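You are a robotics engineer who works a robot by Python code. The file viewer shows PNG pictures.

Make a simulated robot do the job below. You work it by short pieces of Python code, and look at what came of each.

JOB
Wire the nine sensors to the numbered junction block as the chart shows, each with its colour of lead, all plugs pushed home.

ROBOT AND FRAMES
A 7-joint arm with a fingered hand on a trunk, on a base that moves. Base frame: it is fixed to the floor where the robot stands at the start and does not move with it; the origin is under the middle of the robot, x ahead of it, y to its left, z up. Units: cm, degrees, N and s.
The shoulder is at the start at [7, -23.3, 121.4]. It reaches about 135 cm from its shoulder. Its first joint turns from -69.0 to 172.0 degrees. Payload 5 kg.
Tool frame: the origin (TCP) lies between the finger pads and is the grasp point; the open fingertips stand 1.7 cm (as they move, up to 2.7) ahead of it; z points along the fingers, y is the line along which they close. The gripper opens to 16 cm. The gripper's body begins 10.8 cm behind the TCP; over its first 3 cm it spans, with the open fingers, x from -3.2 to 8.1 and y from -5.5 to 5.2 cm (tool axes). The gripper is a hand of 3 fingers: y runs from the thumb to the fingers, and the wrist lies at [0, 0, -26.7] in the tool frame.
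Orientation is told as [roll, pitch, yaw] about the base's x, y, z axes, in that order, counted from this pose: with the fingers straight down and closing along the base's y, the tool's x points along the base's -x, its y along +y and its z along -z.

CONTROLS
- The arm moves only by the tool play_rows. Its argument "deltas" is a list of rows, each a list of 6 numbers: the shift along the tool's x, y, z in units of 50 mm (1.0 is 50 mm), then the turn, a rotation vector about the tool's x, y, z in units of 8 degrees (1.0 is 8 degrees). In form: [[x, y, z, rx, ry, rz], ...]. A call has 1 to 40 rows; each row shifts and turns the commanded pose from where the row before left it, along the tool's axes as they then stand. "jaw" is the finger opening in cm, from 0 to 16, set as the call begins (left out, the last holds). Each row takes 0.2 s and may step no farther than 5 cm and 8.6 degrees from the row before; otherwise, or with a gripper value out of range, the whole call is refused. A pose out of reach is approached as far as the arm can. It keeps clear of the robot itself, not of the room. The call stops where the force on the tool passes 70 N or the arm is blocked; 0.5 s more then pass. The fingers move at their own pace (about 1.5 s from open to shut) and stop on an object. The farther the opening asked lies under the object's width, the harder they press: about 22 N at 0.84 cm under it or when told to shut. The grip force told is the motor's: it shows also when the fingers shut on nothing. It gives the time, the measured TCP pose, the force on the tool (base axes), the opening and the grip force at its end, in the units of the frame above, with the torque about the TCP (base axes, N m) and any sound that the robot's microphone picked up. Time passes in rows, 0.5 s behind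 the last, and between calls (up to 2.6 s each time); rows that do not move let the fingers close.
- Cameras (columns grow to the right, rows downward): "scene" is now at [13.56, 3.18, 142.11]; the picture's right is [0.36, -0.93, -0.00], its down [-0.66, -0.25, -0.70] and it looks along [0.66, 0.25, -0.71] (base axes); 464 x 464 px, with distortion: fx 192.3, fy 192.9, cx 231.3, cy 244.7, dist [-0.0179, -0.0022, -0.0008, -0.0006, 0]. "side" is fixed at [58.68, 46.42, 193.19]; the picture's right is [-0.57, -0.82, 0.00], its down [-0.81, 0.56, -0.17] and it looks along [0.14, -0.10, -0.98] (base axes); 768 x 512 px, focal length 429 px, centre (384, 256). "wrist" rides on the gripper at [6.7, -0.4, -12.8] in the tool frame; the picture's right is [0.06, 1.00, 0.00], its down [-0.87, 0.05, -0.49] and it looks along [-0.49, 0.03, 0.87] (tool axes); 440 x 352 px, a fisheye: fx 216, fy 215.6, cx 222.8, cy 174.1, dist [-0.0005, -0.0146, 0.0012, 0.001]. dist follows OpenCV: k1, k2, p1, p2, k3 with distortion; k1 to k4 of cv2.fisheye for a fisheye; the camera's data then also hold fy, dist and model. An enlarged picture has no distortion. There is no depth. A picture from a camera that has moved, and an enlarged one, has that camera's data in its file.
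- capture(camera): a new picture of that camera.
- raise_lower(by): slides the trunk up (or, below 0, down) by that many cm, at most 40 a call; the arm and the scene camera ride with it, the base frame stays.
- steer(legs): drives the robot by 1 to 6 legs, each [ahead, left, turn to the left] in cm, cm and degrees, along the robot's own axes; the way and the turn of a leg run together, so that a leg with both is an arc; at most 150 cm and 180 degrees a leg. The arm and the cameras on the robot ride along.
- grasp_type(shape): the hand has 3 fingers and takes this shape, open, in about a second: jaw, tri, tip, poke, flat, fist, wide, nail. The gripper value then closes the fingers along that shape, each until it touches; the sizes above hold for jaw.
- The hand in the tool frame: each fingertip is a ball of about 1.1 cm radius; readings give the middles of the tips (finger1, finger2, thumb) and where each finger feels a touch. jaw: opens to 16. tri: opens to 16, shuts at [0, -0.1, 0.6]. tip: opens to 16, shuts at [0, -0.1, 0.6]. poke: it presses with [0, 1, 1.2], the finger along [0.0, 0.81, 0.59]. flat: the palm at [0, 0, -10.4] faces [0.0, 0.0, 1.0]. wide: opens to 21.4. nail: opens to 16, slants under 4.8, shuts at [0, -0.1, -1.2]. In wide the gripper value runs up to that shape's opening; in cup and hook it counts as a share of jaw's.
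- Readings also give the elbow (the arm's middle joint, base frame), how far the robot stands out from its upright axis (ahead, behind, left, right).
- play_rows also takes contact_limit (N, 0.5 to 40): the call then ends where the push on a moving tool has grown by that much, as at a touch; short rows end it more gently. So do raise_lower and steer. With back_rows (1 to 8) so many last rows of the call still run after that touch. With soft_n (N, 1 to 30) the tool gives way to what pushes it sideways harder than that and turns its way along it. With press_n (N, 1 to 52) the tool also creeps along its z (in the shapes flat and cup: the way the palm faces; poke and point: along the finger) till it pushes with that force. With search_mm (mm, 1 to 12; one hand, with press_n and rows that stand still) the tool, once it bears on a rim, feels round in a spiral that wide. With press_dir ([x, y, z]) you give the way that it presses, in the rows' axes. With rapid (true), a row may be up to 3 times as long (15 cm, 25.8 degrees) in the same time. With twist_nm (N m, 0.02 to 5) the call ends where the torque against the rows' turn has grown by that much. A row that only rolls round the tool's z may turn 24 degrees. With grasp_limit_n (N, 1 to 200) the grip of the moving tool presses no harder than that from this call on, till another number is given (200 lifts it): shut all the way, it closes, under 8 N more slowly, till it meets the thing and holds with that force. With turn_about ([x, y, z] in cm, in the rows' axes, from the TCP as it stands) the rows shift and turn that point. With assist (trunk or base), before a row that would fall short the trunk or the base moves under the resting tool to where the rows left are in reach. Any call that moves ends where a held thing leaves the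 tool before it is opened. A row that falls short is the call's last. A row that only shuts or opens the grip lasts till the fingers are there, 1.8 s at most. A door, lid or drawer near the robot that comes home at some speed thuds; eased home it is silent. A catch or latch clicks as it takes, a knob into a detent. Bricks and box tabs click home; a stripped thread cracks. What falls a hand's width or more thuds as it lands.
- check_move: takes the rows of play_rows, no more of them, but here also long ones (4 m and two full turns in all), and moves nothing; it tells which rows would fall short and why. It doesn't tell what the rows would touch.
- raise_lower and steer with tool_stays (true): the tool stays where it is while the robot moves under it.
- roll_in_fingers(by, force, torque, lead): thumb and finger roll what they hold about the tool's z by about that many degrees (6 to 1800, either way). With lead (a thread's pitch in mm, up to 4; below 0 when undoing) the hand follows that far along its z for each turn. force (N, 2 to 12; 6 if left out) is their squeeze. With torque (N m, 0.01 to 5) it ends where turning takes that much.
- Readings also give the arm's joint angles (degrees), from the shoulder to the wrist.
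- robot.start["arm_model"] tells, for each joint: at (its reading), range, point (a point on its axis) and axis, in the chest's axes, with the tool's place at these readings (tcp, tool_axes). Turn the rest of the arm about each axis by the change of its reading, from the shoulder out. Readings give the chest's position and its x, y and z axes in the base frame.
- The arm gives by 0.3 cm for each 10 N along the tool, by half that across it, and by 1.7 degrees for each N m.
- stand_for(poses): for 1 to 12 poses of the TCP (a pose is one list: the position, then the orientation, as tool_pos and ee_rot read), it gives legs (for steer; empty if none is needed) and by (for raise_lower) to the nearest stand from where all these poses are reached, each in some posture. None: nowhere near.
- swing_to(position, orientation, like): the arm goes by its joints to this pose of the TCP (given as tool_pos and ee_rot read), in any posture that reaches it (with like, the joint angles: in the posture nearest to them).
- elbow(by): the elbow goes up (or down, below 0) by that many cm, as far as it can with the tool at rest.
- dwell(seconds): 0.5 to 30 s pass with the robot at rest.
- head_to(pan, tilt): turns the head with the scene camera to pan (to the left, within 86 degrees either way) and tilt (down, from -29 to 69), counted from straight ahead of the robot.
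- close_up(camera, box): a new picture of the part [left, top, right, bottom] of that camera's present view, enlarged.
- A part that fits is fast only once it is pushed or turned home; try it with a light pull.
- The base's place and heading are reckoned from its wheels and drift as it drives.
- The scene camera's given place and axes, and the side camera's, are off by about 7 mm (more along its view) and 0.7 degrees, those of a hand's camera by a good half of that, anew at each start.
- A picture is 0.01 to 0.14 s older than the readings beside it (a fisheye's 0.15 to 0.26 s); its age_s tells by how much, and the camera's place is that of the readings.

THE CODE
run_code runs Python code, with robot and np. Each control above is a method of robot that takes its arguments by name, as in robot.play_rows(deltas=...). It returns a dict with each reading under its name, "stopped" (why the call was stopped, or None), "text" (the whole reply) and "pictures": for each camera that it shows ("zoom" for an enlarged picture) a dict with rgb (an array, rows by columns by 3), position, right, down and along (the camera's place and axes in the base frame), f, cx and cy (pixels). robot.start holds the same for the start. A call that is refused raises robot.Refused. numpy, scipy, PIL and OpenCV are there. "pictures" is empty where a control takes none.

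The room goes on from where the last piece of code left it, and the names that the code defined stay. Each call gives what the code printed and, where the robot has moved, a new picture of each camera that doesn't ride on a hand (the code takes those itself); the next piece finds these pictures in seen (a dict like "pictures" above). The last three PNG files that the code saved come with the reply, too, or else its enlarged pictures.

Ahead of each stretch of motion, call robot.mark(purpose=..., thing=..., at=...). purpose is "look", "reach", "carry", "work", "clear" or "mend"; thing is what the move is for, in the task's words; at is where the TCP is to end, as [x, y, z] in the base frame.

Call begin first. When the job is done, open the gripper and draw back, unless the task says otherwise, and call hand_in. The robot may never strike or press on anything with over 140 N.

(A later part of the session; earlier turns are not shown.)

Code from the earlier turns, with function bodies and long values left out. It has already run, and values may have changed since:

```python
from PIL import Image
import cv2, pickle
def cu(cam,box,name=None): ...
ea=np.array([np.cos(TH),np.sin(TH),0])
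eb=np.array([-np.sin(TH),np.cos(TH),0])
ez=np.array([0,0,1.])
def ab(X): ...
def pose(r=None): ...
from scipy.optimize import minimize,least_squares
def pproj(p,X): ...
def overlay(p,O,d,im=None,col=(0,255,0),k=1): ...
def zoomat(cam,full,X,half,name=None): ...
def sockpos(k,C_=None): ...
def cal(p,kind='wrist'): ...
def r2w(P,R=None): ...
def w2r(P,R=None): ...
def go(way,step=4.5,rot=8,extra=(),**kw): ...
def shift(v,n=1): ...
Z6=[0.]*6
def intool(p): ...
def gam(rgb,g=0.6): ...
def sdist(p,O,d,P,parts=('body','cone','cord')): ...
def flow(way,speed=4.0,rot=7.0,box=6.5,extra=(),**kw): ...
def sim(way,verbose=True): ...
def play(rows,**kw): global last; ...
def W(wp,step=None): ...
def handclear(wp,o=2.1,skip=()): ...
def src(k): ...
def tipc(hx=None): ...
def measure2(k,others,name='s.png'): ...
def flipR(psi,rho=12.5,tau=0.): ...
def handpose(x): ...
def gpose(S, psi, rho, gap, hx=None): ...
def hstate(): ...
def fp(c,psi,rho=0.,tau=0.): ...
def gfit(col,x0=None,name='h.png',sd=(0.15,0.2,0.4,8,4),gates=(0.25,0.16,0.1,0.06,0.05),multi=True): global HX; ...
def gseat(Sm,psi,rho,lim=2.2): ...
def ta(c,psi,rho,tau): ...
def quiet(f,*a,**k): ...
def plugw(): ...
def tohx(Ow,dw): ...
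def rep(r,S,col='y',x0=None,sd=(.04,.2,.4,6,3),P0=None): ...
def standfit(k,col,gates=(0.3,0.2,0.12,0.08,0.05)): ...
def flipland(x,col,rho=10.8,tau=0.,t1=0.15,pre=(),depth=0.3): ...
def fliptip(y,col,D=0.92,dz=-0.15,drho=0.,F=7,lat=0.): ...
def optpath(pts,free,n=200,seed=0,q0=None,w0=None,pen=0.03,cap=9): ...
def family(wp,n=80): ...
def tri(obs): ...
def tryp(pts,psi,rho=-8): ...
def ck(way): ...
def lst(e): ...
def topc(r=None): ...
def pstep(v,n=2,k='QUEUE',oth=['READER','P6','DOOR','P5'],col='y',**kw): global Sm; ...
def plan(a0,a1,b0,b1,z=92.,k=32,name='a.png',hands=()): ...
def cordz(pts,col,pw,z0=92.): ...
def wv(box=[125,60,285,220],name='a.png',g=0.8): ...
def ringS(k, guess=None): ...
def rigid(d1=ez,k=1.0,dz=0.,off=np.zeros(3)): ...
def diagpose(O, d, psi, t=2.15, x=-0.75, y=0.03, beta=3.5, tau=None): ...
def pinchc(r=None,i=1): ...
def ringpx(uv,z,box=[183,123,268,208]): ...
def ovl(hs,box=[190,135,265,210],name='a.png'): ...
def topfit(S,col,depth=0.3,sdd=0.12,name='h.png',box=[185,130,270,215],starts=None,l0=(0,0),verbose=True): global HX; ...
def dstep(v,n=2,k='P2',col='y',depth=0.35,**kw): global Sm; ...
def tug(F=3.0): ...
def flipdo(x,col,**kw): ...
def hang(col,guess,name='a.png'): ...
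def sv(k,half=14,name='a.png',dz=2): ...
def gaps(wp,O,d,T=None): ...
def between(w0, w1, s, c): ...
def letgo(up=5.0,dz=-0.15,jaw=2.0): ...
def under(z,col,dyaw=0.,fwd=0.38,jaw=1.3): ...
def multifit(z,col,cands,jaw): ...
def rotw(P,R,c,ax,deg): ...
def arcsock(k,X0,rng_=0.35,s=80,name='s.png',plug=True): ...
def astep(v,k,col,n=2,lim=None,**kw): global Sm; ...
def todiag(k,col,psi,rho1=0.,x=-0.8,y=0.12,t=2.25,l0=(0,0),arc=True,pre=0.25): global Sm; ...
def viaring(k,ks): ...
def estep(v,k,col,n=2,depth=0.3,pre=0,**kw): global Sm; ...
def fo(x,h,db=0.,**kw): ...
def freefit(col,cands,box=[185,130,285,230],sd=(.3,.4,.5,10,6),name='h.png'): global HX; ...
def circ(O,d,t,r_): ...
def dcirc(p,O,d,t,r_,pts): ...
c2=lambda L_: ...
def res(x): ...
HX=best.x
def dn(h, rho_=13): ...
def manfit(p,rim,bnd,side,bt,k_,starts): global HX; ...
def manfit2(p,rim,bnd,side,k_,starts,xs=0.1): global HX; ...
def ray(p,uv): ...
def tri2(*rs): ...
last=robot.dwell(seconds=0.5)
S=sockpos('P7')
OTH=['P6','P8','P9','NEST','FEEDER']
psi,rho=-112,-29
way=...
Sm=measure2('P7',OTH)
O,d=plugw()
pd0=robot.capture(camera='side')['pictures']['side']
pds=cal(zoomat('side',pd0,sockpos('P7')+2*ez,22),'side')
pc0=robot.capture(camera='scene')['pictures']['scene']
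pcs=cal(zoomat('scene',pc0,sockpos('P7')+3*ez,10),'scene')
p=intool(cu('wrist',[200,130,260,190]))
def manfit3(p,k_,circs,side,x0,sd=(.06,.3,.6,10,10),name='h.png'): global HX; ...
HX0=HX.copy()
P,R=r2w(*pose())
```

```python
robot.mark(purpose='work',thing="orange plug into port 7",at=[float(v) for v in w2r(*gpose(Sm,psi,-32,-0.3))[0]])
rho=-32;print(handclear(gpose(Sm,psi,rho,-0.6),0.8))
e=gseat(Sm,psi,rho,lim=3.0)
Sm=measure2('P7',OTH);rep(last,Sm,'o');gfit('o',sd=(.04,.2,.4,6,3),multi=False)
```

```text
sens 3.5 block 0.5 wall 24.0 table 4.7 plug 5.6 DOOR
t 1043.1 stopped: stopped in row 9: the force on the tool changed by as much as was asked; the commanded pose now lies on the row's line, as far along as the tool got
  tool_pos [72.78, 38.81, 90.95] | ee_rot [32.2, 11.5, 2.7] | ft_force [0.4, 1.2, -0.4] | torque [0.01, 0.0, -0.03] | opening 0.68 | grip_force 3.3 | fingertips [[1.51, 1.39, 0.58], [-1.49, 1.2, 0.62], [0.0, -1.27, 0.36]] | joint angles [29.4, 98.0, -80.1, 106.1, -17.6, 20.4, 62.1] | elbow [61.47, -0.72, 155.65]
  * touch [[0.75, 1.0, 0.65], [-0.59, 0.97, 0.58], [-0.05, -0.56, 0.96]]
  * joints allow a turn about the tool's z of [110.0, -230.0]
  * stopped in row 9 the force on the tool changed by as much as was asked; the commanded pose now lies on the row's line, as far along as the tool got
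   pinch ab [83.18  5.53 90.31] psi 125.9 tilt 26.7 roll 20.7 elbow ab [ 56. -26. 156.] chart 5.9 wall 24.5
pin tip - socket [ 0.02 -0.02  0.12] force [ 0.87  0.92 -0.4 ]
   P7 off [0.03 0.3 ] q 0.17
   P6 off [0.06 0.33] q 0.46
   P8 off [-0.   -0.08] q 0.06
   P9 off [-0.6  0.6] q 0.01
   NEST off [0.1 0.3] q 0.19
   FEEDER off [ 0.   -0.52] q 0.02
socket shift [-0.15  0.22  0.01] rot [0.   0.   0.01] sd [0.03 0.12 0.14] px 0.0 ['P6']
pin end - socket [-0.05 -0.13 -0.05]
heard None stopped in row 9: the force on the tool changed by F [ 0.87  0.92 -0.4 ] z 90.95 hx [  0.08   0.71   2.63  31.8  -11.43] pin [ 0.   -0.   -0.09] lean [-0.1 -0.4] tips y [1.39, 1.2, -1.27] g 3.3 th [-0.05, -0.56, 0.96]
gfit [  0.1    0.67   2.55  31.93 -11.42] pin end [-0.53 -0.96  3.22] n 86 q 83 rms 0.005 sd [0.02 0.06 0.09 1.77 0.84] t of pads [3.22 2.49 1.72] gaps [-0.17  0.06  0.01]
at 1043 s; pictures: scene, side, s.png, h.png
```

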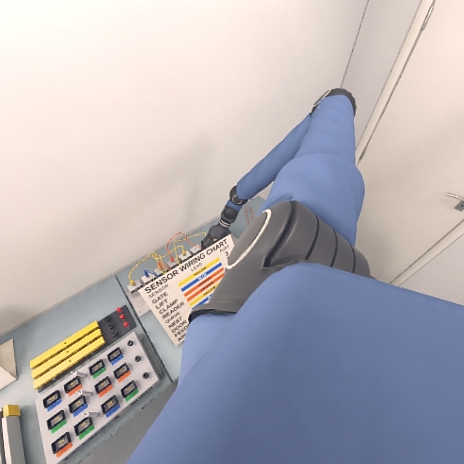

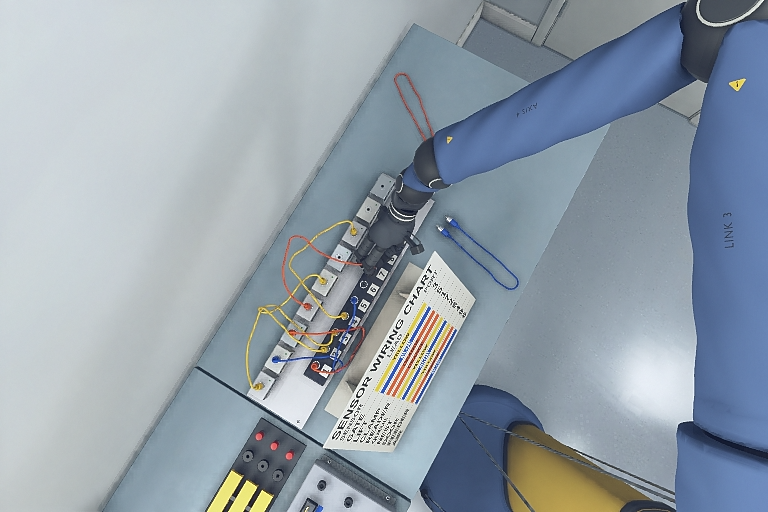

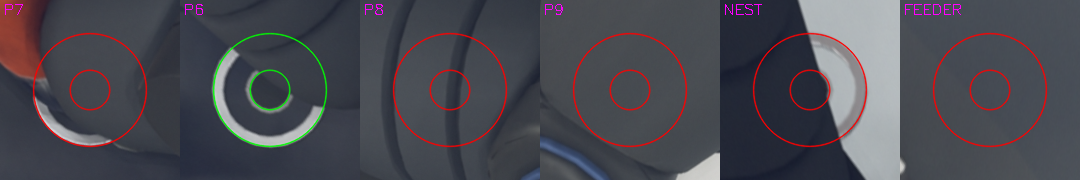

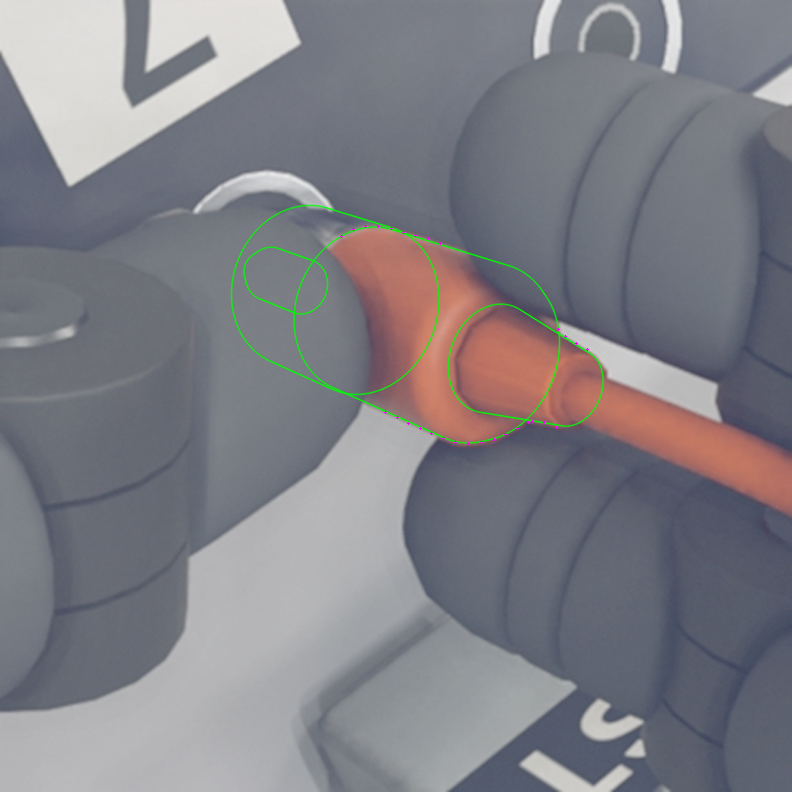

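```python
r=play(shift(-0.36*ez,3)+[Z6]*2)
Sm2=quiet(measure2,'P7',OTH);print(ab(Sm2-Sm));rep(r,Sm2,'o');print(r.get('touch'))
gfit('o',sd=(.04,.2,.4,6,3),multi=False)
```

```text
[ 0.04 -0.04 -0.  ]
heard None None F [-0.08 -0.22  4.27] z 90.76 hx [  0.09   0.7    2.47  32.67 -12.34] pin [ 0.02  0.03 -0.12] lean [-0.7  0.7] tips y [1.5, 1.2, -1.27] g 3.5 th [-0.05, -0.36, 1.0]
[[0.79, 1.0, 0.57], [-0.64, 0.98, 0.6], [-0.05, -0.36, 1.0]]
gfit [  0.09   0.72   2.51  32.74 -12.29] pin end [-0.58 -0.92  3.16] n 94 q 89 rms 0.006 sd [0.02 0.06 0.1  1.74 0.8 ] t of pads [3.22 2.41 1.64] gaps [-0.16  0.03  0.05]
at 1044 s; pictures: scene, side, s.png, h.png
```

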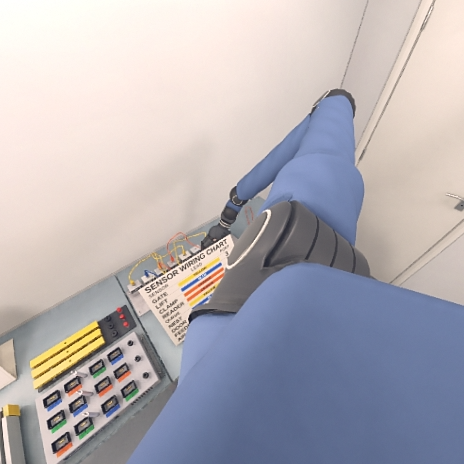

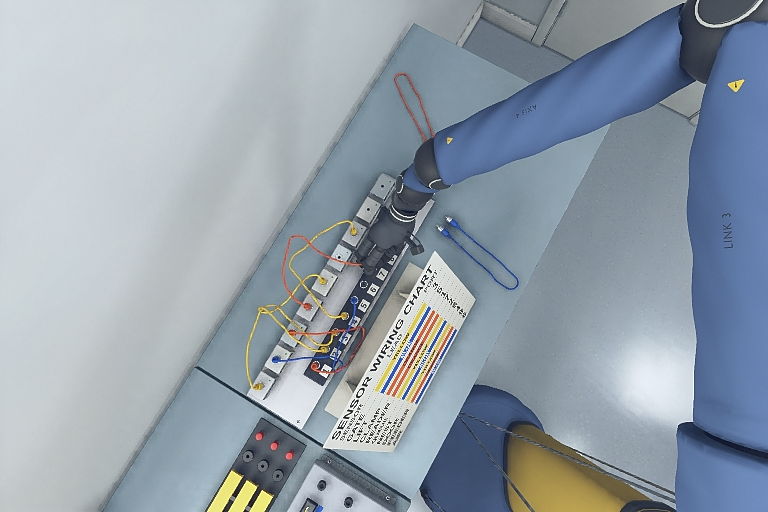

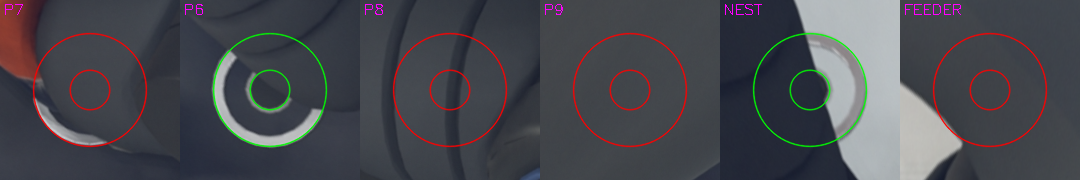

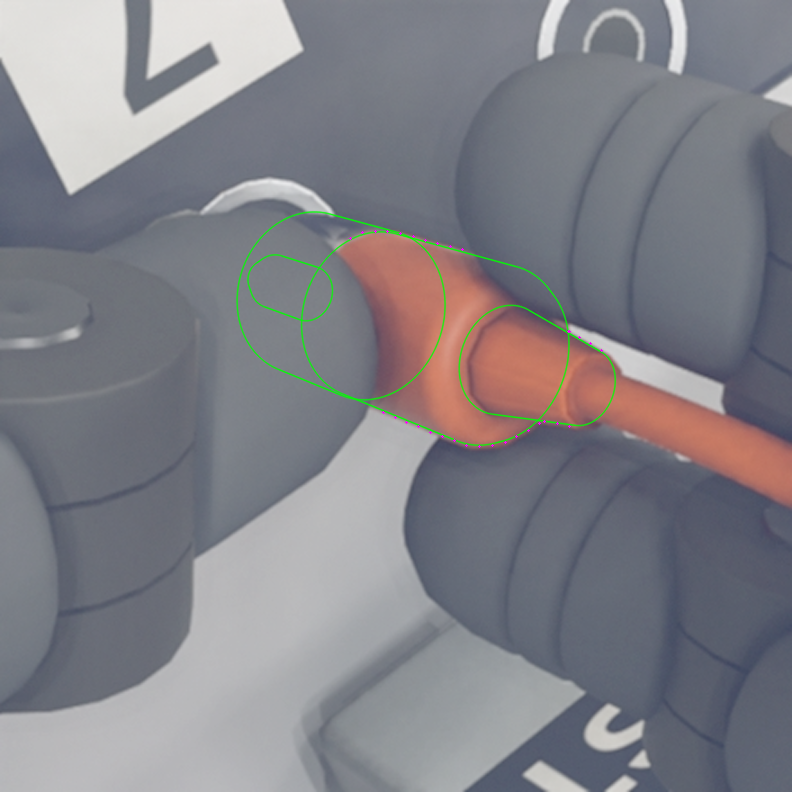

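```python
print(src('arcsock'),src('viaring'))
O,d=plugw()
pd0=robot.capture(camera='side')['pictures']['side'];pds=cal(zoomat('side',pd0,sockpos('P7')+1*ez+1.5*eb,16),'side');print(ab(np.array(pds['position'])))
im=cv2.resize(gam(pds['rgb'],0.6),None,fx=1.5,fy=1.5,interpolation=cv2.INTER_CUBIC)
Image.fromarray(im).save('c.png')
for kk in('P7','P6'):
    for rr in(0.96,):
        cv2.polylines(im,[np.round(((pproj(pds,circ(sockpos(kk),ez,0,rr))+.5)*1.5-.5)*16).astype(np.int32)],True,(255,0,255),1,cv2.LINE_AA,4)
Image.fromarray(overlay(pds,sockpos('P7')+0.6*ez,d,im=im,k=1.5)).save('a.png')
p=intool(cu('wrist',[195,125,265,195]));Image.fromarray(gam(p['rgb'],0.55)).resize((880,880),Image.LANCZOS).save('b.png')
```

```text
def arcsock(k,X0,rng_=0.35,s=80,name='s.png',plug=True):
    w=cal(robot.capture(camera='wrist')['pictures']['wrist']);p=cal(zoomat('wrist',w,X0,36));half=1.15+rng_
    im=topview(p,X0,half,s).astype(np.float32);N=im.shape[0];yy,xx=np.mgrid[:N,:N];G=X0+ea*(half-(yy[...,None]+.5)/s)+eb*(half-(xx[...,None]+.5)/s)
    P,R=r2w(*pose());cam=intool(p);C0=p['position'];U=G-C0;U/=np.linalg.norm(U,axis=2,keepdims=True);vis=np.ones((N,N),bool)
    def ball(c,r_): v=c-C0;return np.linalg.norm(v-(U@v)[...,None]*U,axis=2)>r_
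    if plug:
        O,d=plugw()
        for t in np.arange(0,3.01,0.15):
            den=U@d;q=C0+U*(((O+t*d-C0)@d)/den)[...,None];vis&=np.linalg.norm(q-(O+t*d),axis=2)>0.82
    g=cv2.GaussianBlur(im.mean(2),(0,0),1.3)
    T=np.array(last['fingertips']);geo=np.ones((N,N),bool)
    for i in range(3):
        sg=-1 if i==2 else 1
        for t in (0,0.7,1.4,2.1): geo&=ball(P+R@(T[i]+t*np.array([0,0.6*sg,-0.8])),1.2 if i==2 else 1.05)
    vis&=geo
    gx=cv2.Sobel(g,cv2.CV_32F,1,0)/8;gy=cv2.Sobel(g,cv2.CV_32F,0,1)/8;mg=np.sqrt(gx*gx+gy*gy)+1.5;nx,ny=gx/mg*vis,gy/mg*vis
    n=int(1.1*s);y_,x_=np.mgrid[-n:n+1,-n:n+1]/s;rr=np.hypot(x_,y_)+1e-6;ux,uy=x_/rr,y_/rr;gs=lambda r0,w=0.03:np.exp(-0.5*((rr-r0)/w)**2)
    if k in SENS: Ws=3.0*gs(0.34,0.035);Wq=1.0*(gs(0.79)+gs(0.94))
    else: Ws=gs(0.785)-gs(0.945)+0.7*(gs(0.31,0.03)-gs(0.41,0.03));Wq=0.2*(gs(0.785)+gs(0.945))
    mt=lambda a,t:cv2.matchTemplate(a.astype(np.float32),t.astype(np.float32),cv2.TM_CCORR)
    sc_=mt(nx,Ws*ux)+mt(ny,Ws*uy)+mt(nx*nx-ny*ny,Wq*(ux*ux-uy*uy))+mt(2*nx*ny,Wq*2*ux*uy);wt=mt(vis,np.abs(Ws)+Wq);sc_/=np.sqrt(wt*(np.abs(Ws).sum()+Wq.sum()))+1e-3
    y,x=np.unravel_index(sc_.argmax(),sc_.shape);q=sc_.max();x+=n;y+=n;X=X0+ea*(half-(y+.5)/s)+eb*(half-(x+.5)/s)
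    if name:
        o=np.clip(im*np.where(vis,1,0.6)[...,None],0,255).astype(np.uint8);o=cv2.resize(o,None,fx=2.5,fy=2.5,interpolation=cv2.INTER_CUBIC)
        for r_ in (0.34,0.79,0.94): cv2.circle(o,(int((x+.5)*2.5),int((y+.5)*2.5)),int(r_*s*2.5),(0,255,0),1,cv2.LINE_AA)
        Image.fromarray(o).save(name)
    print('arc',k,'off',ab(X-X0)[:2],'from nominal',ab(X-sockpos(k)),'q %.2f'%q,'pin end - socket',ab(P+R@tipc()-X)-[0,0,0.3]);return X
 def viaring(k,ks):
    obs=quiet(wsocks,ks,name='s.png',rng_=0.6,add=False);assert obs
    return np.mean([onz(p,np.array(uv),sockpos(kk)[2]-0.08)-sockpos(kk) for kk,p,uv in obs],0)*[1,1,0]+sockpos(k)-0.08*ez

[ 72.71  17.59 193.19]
at 1044 s; pictures: c.png, a.png, b.png
```

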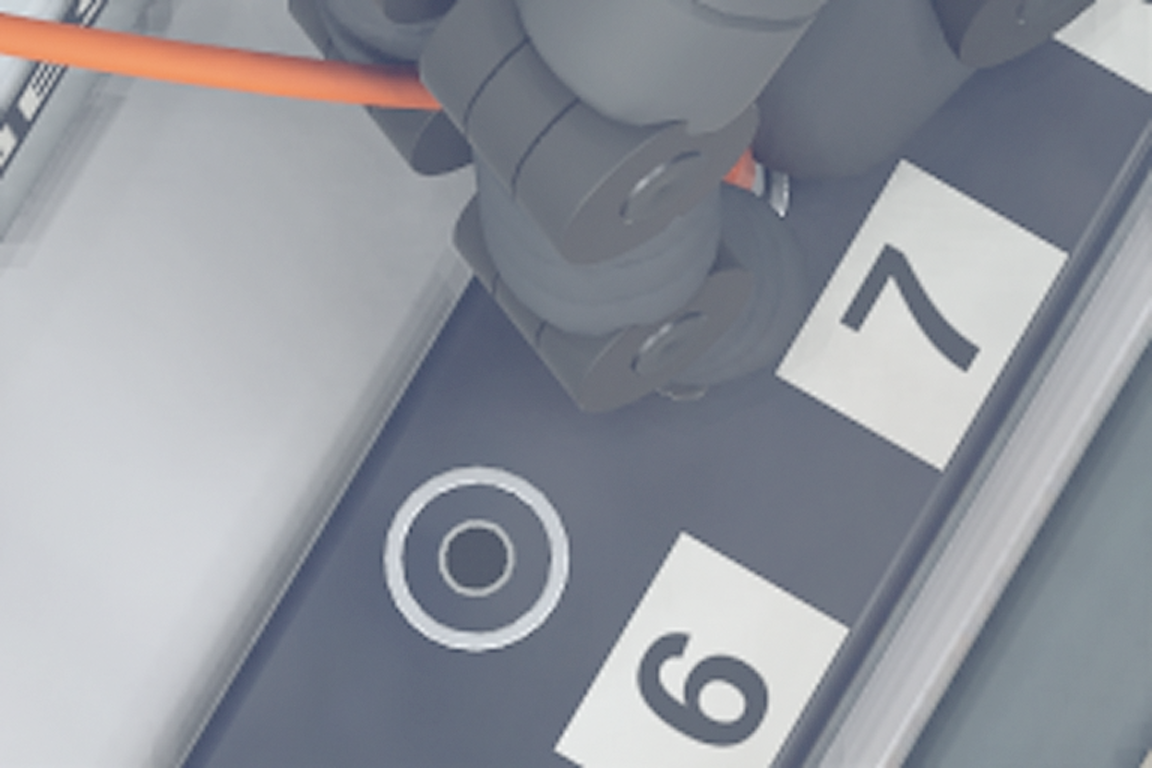

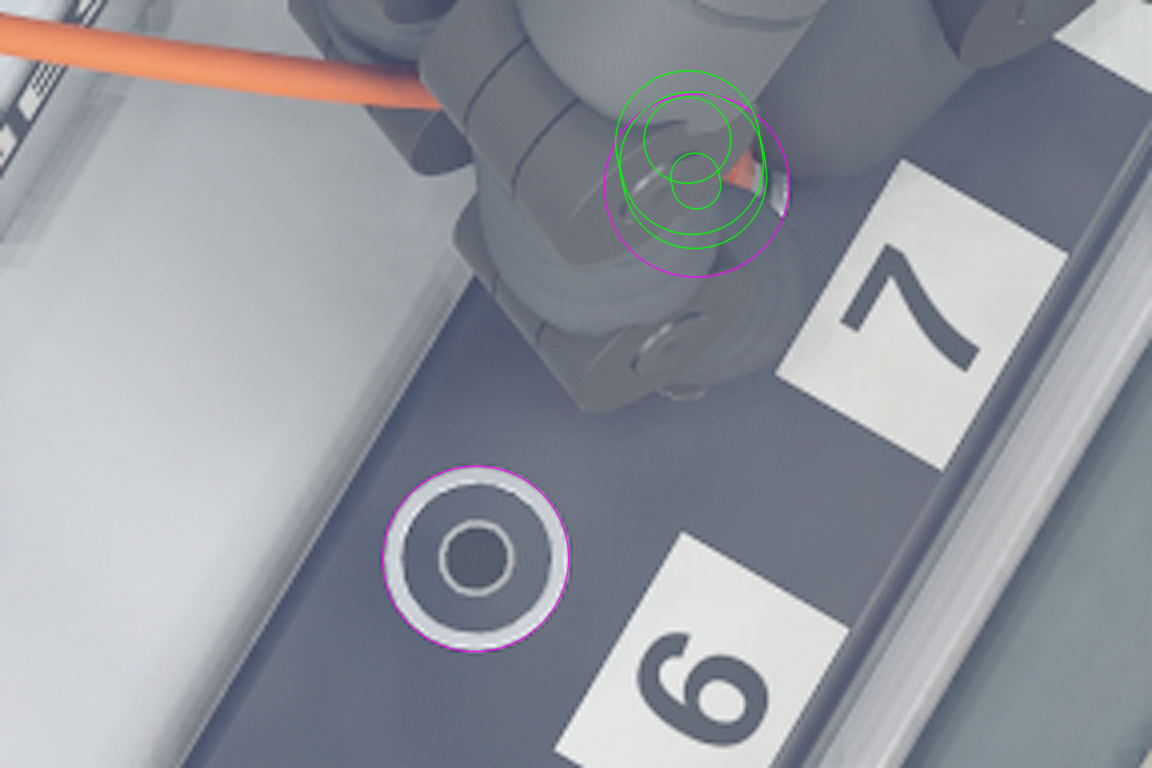

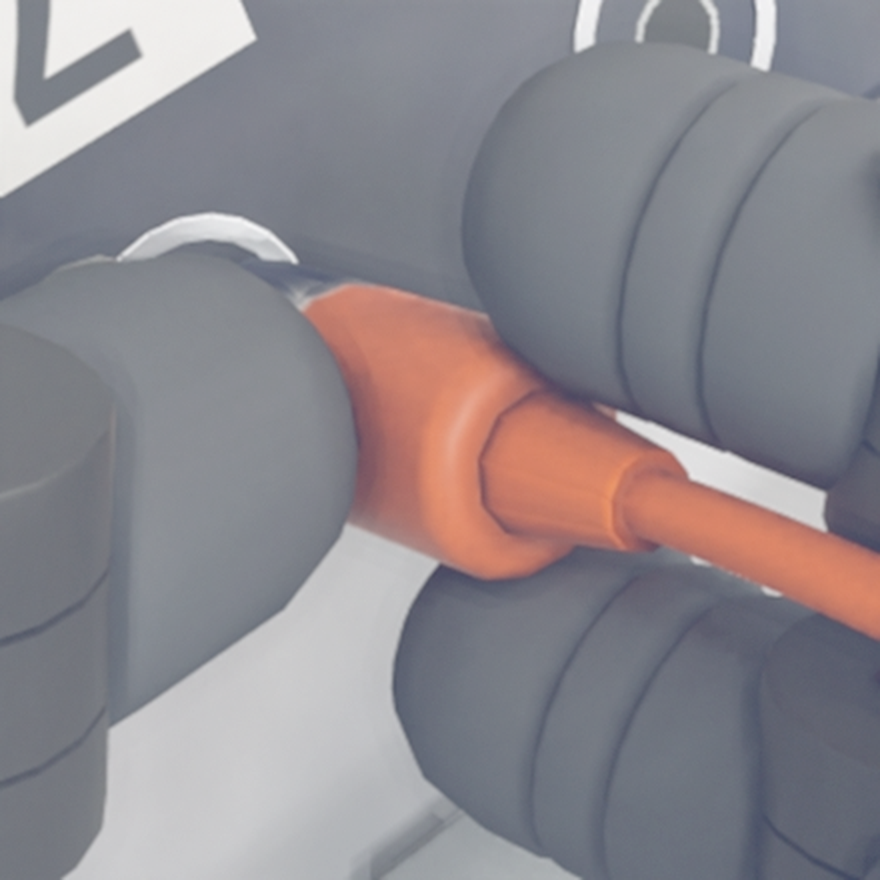

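```python
P,R=r2w(*pose());c2=lambda L_:(np.array(L_,float)+.5)/2-.5
S7=sockpos('P7');S6=sockpos('P6')
ro7=c2([(120,258),(150,230),(180,217),(215,212),(250,221),(280,240),(298,262)]);ri7=c2([(165,251),(190,242),(220,240),(250,250),(268,259)])
ro6=c2([(573,45),(576,10),(776,20),(773,60)]);ri6=c2([(598,10),(597,45),(754,20),(753,50)])
cs=[(3.0,0.435,c2([(540,391),(501,413),(480,455),(485,505),(515,536)])),(4.0,0.29,c2([(655,450),(625,470),(611,505),(617,538),(635,551)])),(1.1,0.73,c2([(305,312),(322,295),(350,283)]))]
sd_=c2([(380,288),(430,300),(480,313),(352,523),(400,546),(450,568),(250,261),(300,266)])
def jres(y,wl=0.3):
    sh=y[:3];tl=lambda X:R.T@(X+sh-P);zt=R.T@ez
    d=ez+np.tan(np.radians(y[6]))*ea+np.tan(np.radians(y[7]))*eb;d/=np.linalg.norm(d);O=S7+y[3]*ea+y[4]*eb+(0.3-y[5])*ez+0.6*d;Ot,dt=tl(O),R.T@d
    return np.r_[dcirc(p,tl(S7),zt,0,0.95,ro7),dcirc(p,tl(S7),zt,0,0.785,ri7),dcirc(p,tl(S6),zt,0,0.95,ro6),dcirc(p,tl(S6),zt,0,0.785,ri6),np.concatenate([dcirc(p,Ot,dt,t,r_,q) for t,r_,q in cs]),sdist(p,Ot,dt,sd_,('body','sleeve')).min(0),sh/0.2,y[3:5]/wl]
for wl in (0.3,0.03):
    s=min((least_squares(jres,np.r_[Sm2-S7,0,0,dp,0,0],x_scale=[.1]*6+[3,3],args=(wl,)) for dp in(0,0.3)),key=lambda s:s.cost);print(wl,'shift',ab(s.x[:3]),'pin off',s.x[3:5],'depth %.2f'%s.x[5],'lean',s.x[6:],'cost %.1f'%s.cost,np.sqrt(np.diag(np.linalg.pinv(s.jac.T@s.jac))))
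```

```text
0.3 shift [-0.07  0.18  0.01] pin off [-0.09 -0.07] depth -0.06 lean [0.02 1.64] cost 18.8 [0.01 0.03 0.04 0.04 0.04 0.09 0.39 0.37]
0.03 shift [-0.09  0.16  0.04] pin off [-0.03 -0.01] depth 0.08 lean [0.32 1.83] cost 20.9 [0.01 0.03 0.04 0.02 0.02 0.06 0.38 0.38]
at 1044 s; pictures: none, as the robot has not moved
```

```python
r=play([Z6]*3,jaw=1.45,grasp_limit_n=6);print(r['opening'],r['fingertips'],r.get('touch'),r.get('mean force'))
Sm=quiet(measure2,'P7',OTH);print(ab(Sm-S7));x_=topfit(Sm,'o',depth=0.2,sdd=0.15);O,d=plugw();print(gaps(r2w(*pose()),O,d))
w0=r2w(*pose());c=O+2.25*d
for ps in (-112,-120,-128,-136):
    R1=flipR(ps,0,0);w1=(c-R1@np.array([-0.8,0.12,0.55]),R1);w0_=(w0[0]+0.25*ez,w0[1])
    print(ps,[gaps(between(w0_,w1,s,c),O,d)[0] for s in np.linspace(0,1,5)],handclear(w1,1.45),np.round(sim([w1],False),1))
```

```text
1.56 [[1.53, 1.94, 0.58], [-1.5, 1.97, 0.66], [-0.05, -1.91, 0.47]] None [-0.09, 0.04, 0.12]
[-0.1   0.18  0.01]
topfit lean [1.3 4. ] depth 0.03 pin off [0.01 0.04] q 153 hx [  0.08   0.95   2.5   36.48 -11.77]
(array([-0.11,  0.24,  0.6 ]), array([3.39, 2.73, 0.92]))
-112 [array([-0.12,  0.23,  0.62]), array([0.29, 0.19, 0.59]), array([0.68, 0.21, 0.53]), array([1.03, 0.28, 0.45]), array([1.32, 0.35, 0.38])] sens 3.6 block 2.1 wall 24.3 table 5.5 plug 2.1 P5 [22.7  4.7 21.4  0. ]
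-120 [array([-0.12,  0.23,  0.62]), array([0.28, 0.2 , 0.59]), array([0.67, 0.22, 0.53]), array([1.03, 0.28, 0.45]), array([1.32, 0.35, 0.38])] sens 3.3 block 2.1 wall 23.7 table 5.5 plug 2.1 P5 [22.6  4.5 21.4  0. ]
-128 [array([-0.12,  0.23,  0.62]), array([0.27, 0.2 , 0.59]), array([0.66, 0.23, 0.53]), array([1.02, 0.28, 0.46]), array([1.32, 0.35, 0.39])] sens 2.9 block 2.1 wall 23.1 table 5.5 plug 2.4 P5 [22.5  4.3 21.3  0. ]
-136 [array([-0.12,  0.23,  0.62]), array([0.26, 0.21, 0.59]), array([0.66, 0.23, 0.53]), array([1.02, 0.29, 0.46]), array([1.32, 0.35, 0.39])] sens 2.7 block 2.1 wall 22.6 table 5.5 plug 2.8 P5 [22.3  4.1 21.2  0. ]
at 1046 s; pictures: scene, side, s.png, h.png
```

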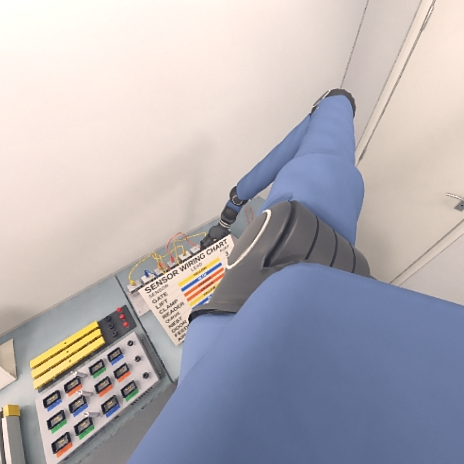

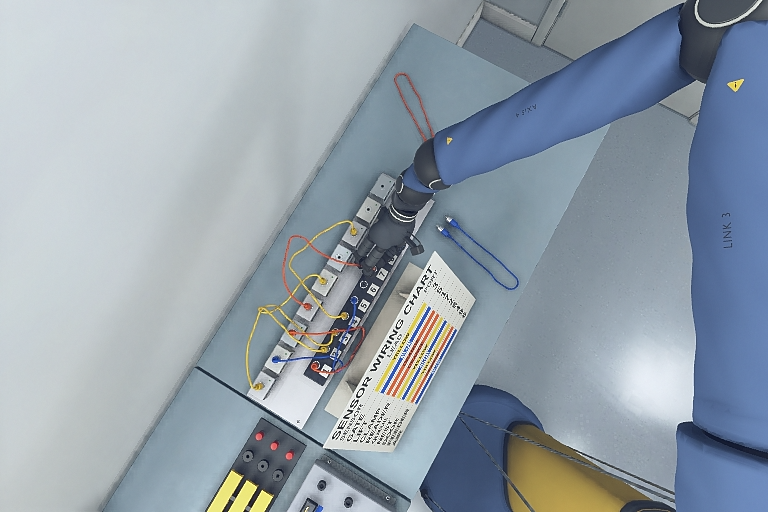

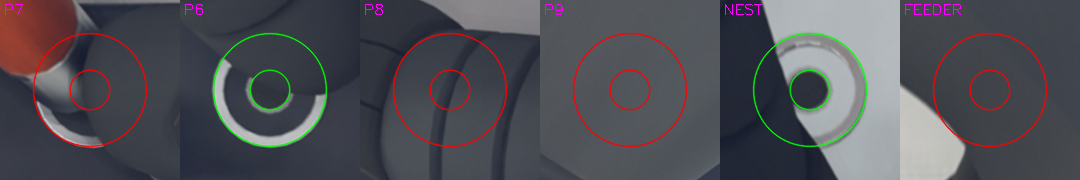

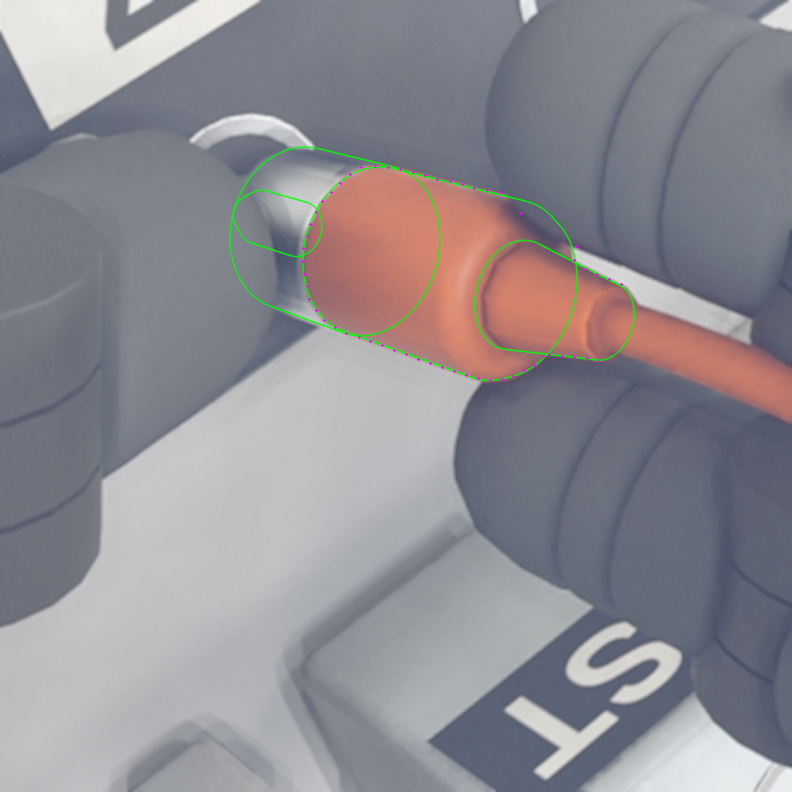

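```python
pds=cal(zoomat('side',pd0,sockpos('P7')+1*ez,10),'side')
im=cv2.resize(gam(pds['rgb'],0.6),None,fx=1.5,fy=1.5,interpolation=cv2.INTER_CUBIC)
Image.fromarray(im).save('c.png')
O,d=plugw()
cv2.polylines(im,[np.round(((pproj(pds,circ(S7,ez,0,0.95))+.5)*1.5-.5)*16).astype(np.int32)],True,(255,0,255),1,cv2.LINE_AA,4)
Image.fromarray(overlay(pds,O-(Sm-S7),d,im=im,k=1.5)).save('a.png')
p=intool(cu('wrist',[200,130,265,195]));Image.fromarray(gam(p['rgb'],0.55)).resize((880,880),Image.LANCZOS).save('b.png')
```

```text
at 1046 s; pictures: c.png, a.png, b.png
```

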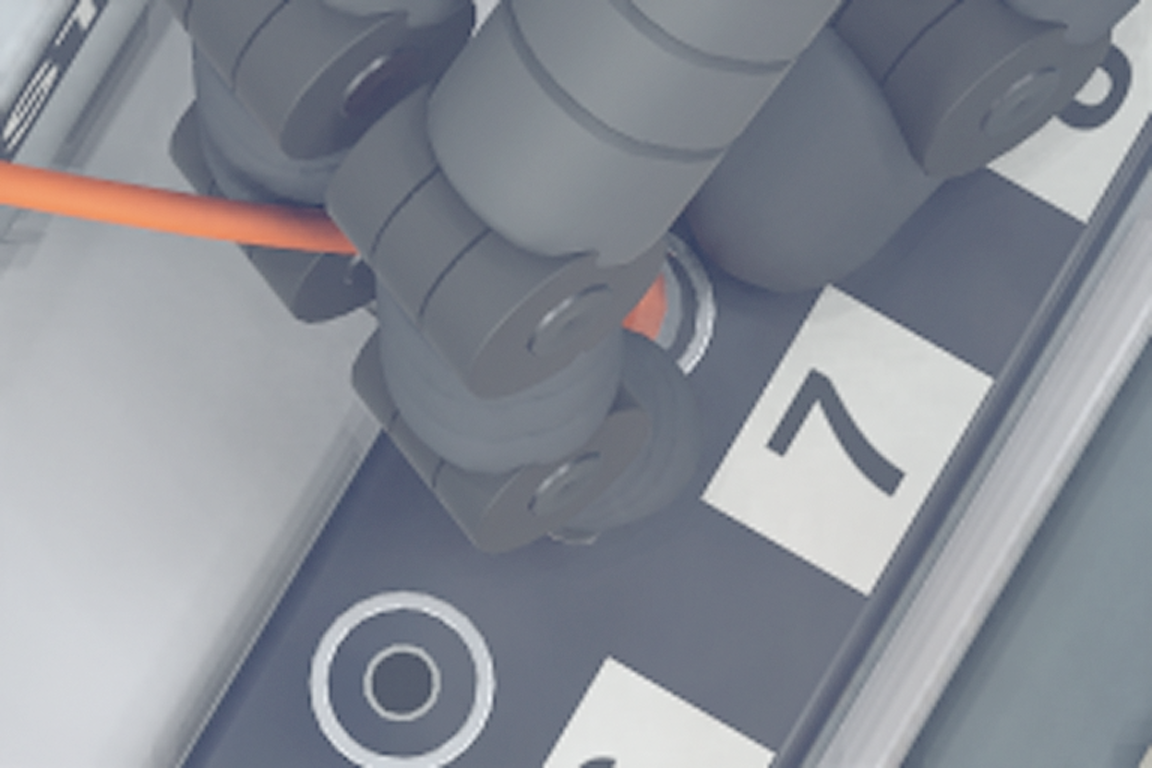

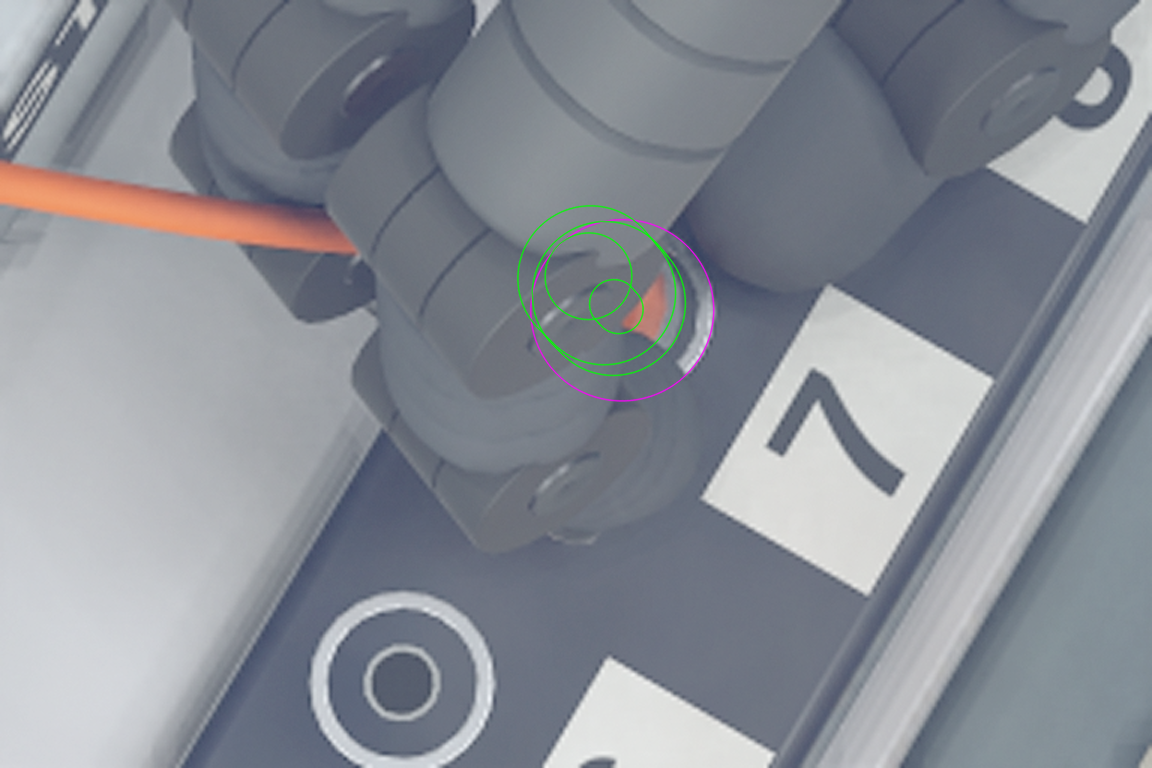

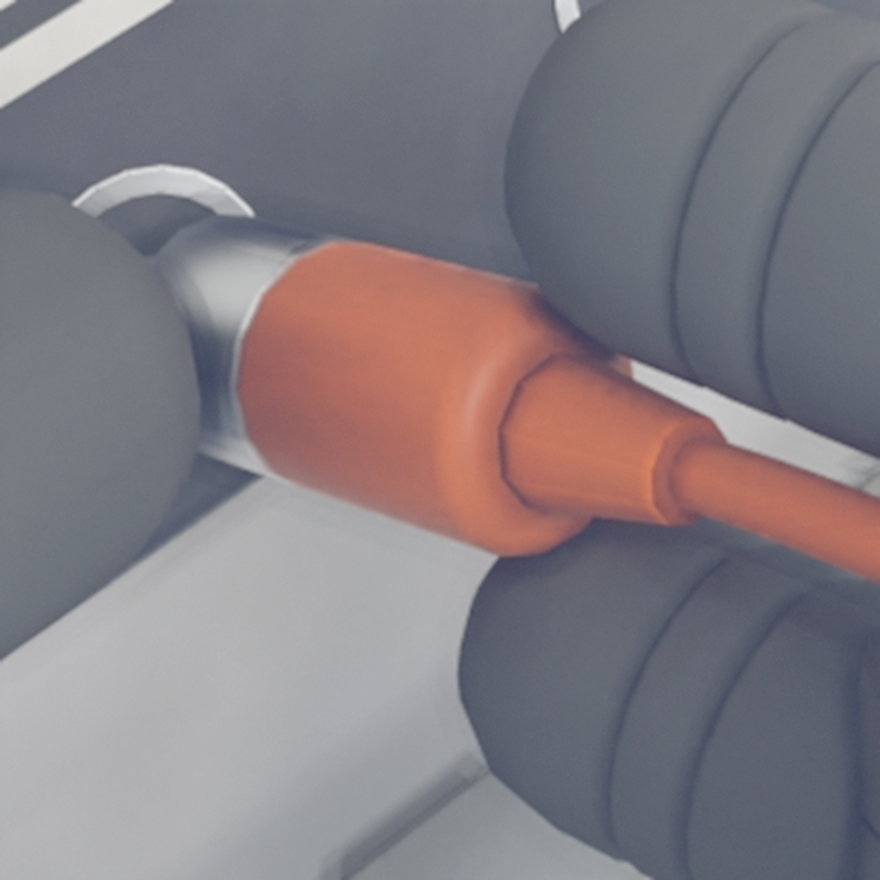

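```python
O,d=plugw();w0=r2w(*pose());c=O+2.25*d-0.1*ez;ps=-122
R1=flipR(ps,0,0);w1=(c-R1@np.array([-0.8,0.12,0.55]),R1);w0_=(w0[0]+0.17*ez,w0[1])
r=go([W(between(w0_,w1,s,c)) for s in (0.17,0.35)],rot=6,extra=[Z6]);HX[:]=tohx(O,d)
Sm=quiet(measure2,'P7',OTH);print(ab(Sm-S7));x_=topfit(Sm,'o',depth=0.2,sdd=0.15,l0=(1,4));O,d=plugw();print(gaps(r2w(*pose()),O,d))
```

```text
t 1046.7 stopped: None
  tool_pos [72.36, 39.11, 90.97] | ee_rot [20.6, 8.3, -1.7] | ft_force [-0.1, 0.5, 1.6] | torque [0.06, -0.02, 0.01] | opening 1.5 | grip_force 0.1 | fingertips [[1.5, 1.83, 0.58], [-1.43, 1.84, 0.67], [-0.05, -1.91, 0.47]] | joint angles [30.7, 97.1, -75.1, 110.7, -30.6, 7.2, 66.6] | elbow [62.21, -0.46, 154.58]
  * touch [[0.66, 1.38, 0.76], [-0.59, 1.42, 0.58], None]
  * joints allow a turn about the tool's z of [100.0, -240.0]
   pinch ab [82.9   5.82 90.34] psi 126.0 tilt 16.7 roll 12.3 elbow ab [ 56. -26. 155.] chart 4.2 wall 24.6
[-0.33  0.06  0.06]
topfit lean [ 3.5 12.9] depth 0.16 pin off [-0.    0.09] q 137 hx [  0.02   1.11   2.71  33.86 -10.78]
(array([-0.14, -0.  ,  0.81]), array([3.4 , 2.78, 1.15]))
at 1047 s; pictures: scene, side, s.png, h.png
```

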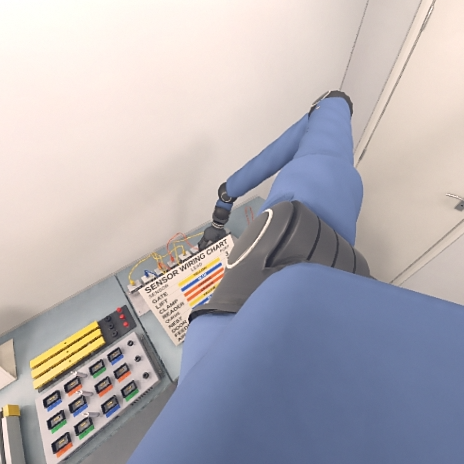

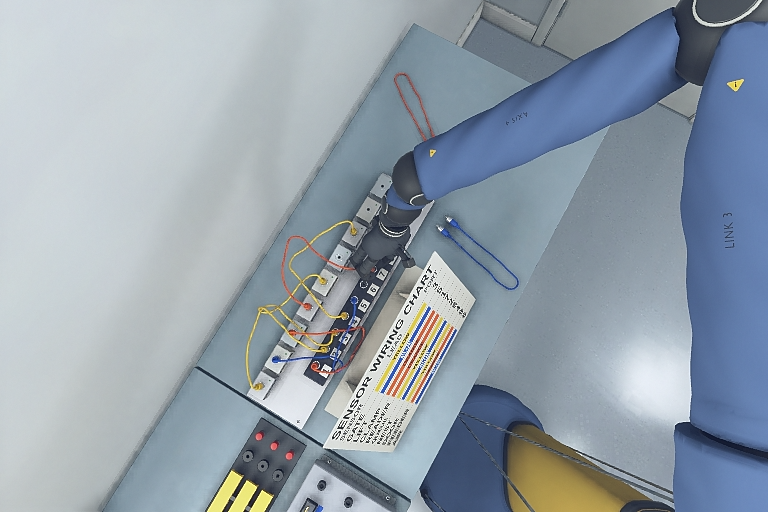

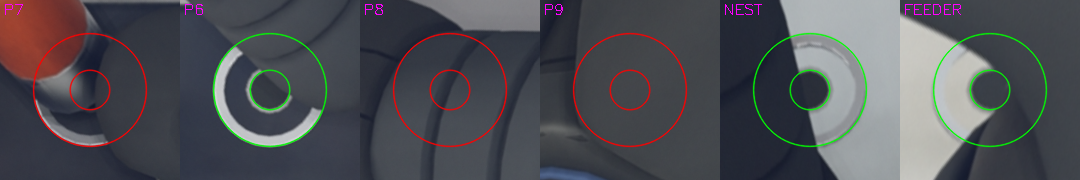

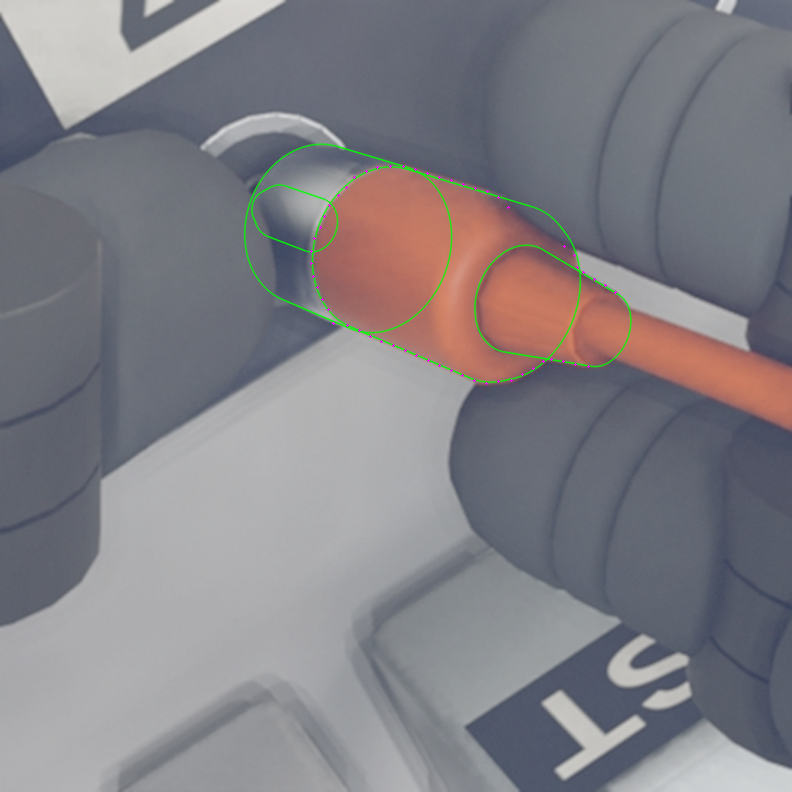

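```python
pds=cal(zoomat('side',pd0,sockpos('P7')+1*ez,10),'side')
im=cv2.resize(gam(pds['rgb'],0.6),None,fx=1.5,fy=1.5,interpolation=cv2.INTER_CUBIC)
Image.fromarray(im).save('c.png')
p=intool(cu('wrist',[198,128,263,193]));Image.fromarray(gam(p['rgb'],0.55)).resize((880,880),Image.LANCZOS).save('b.png')
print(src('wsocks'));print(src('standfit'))
```

```text
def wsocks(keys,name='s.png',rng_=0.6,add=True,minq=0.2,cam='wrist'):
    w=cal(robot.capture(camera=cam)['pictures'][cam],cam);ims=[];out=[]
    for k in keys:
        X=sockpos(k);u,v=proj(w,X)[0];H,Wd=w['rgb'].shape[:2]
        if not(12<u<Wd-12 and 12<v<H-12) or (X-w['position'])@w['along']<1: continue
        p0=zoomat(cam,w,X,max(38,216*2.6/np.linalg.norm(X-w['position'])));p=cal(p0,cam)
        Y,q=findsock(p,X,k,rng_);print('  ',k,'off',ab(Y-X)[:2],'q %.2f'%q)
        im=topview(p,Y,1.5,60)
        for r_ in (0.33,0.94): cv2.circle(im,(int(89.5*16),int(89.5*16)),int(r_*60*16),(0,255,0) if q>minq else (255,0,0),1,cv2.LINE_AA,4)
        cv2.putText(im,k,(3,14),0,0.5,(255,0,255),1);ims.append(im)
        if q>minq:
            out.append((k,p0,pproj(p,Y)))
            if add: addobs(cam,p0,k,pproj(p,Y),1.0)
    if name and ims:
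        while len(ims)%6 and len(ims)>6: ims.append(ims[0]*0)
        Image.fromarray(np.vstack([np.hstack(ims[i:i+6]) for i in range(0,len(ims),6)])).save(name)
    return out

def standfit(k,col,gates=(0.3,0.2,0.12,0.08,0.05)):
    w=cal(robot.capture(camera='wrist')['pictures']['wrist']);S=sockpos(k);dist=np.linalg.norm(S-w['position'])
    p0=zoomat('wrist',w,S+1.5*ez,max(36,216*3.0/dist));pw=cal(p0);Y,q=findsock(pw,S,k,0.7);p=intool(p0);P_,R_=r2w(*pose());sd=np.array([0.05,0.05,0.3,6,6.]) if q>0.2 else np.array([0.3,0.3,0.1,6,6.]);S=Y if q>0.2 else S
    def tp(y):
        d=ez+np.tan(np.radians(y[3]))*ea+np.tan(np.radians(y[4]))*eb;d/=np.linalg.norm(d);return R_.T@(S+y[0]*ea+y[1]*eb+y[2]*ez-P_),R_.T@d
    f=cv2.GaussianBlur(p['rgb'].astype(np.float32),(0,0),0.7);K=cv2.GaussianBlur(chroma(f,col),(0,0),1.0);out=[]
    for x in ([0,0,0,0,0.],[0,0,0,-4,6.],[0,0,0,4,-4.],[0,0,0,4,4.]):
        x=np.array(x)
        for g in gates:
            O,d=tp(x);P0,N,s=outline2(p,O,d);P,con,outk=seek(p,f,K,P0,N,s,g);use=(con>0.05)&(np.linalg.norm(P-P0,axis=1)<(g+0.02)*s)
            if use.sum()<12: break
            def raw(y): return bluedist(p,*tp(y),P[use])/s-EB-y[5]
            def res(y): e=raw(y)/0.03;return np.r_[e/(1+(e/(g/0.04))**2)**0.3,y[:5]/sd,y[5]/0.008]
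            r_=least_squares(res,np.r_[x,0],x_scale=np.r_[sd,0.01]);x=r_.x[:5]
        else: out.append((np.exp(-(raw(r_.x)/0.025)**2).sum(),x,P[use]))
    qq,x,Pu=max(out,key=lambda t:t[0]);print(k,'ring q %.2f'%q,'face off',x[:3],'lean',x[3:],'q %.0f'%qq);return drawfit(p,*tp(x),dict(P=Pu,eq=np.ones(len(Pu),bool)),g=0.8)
at 1047 s; pictures: c.png, b.png
```

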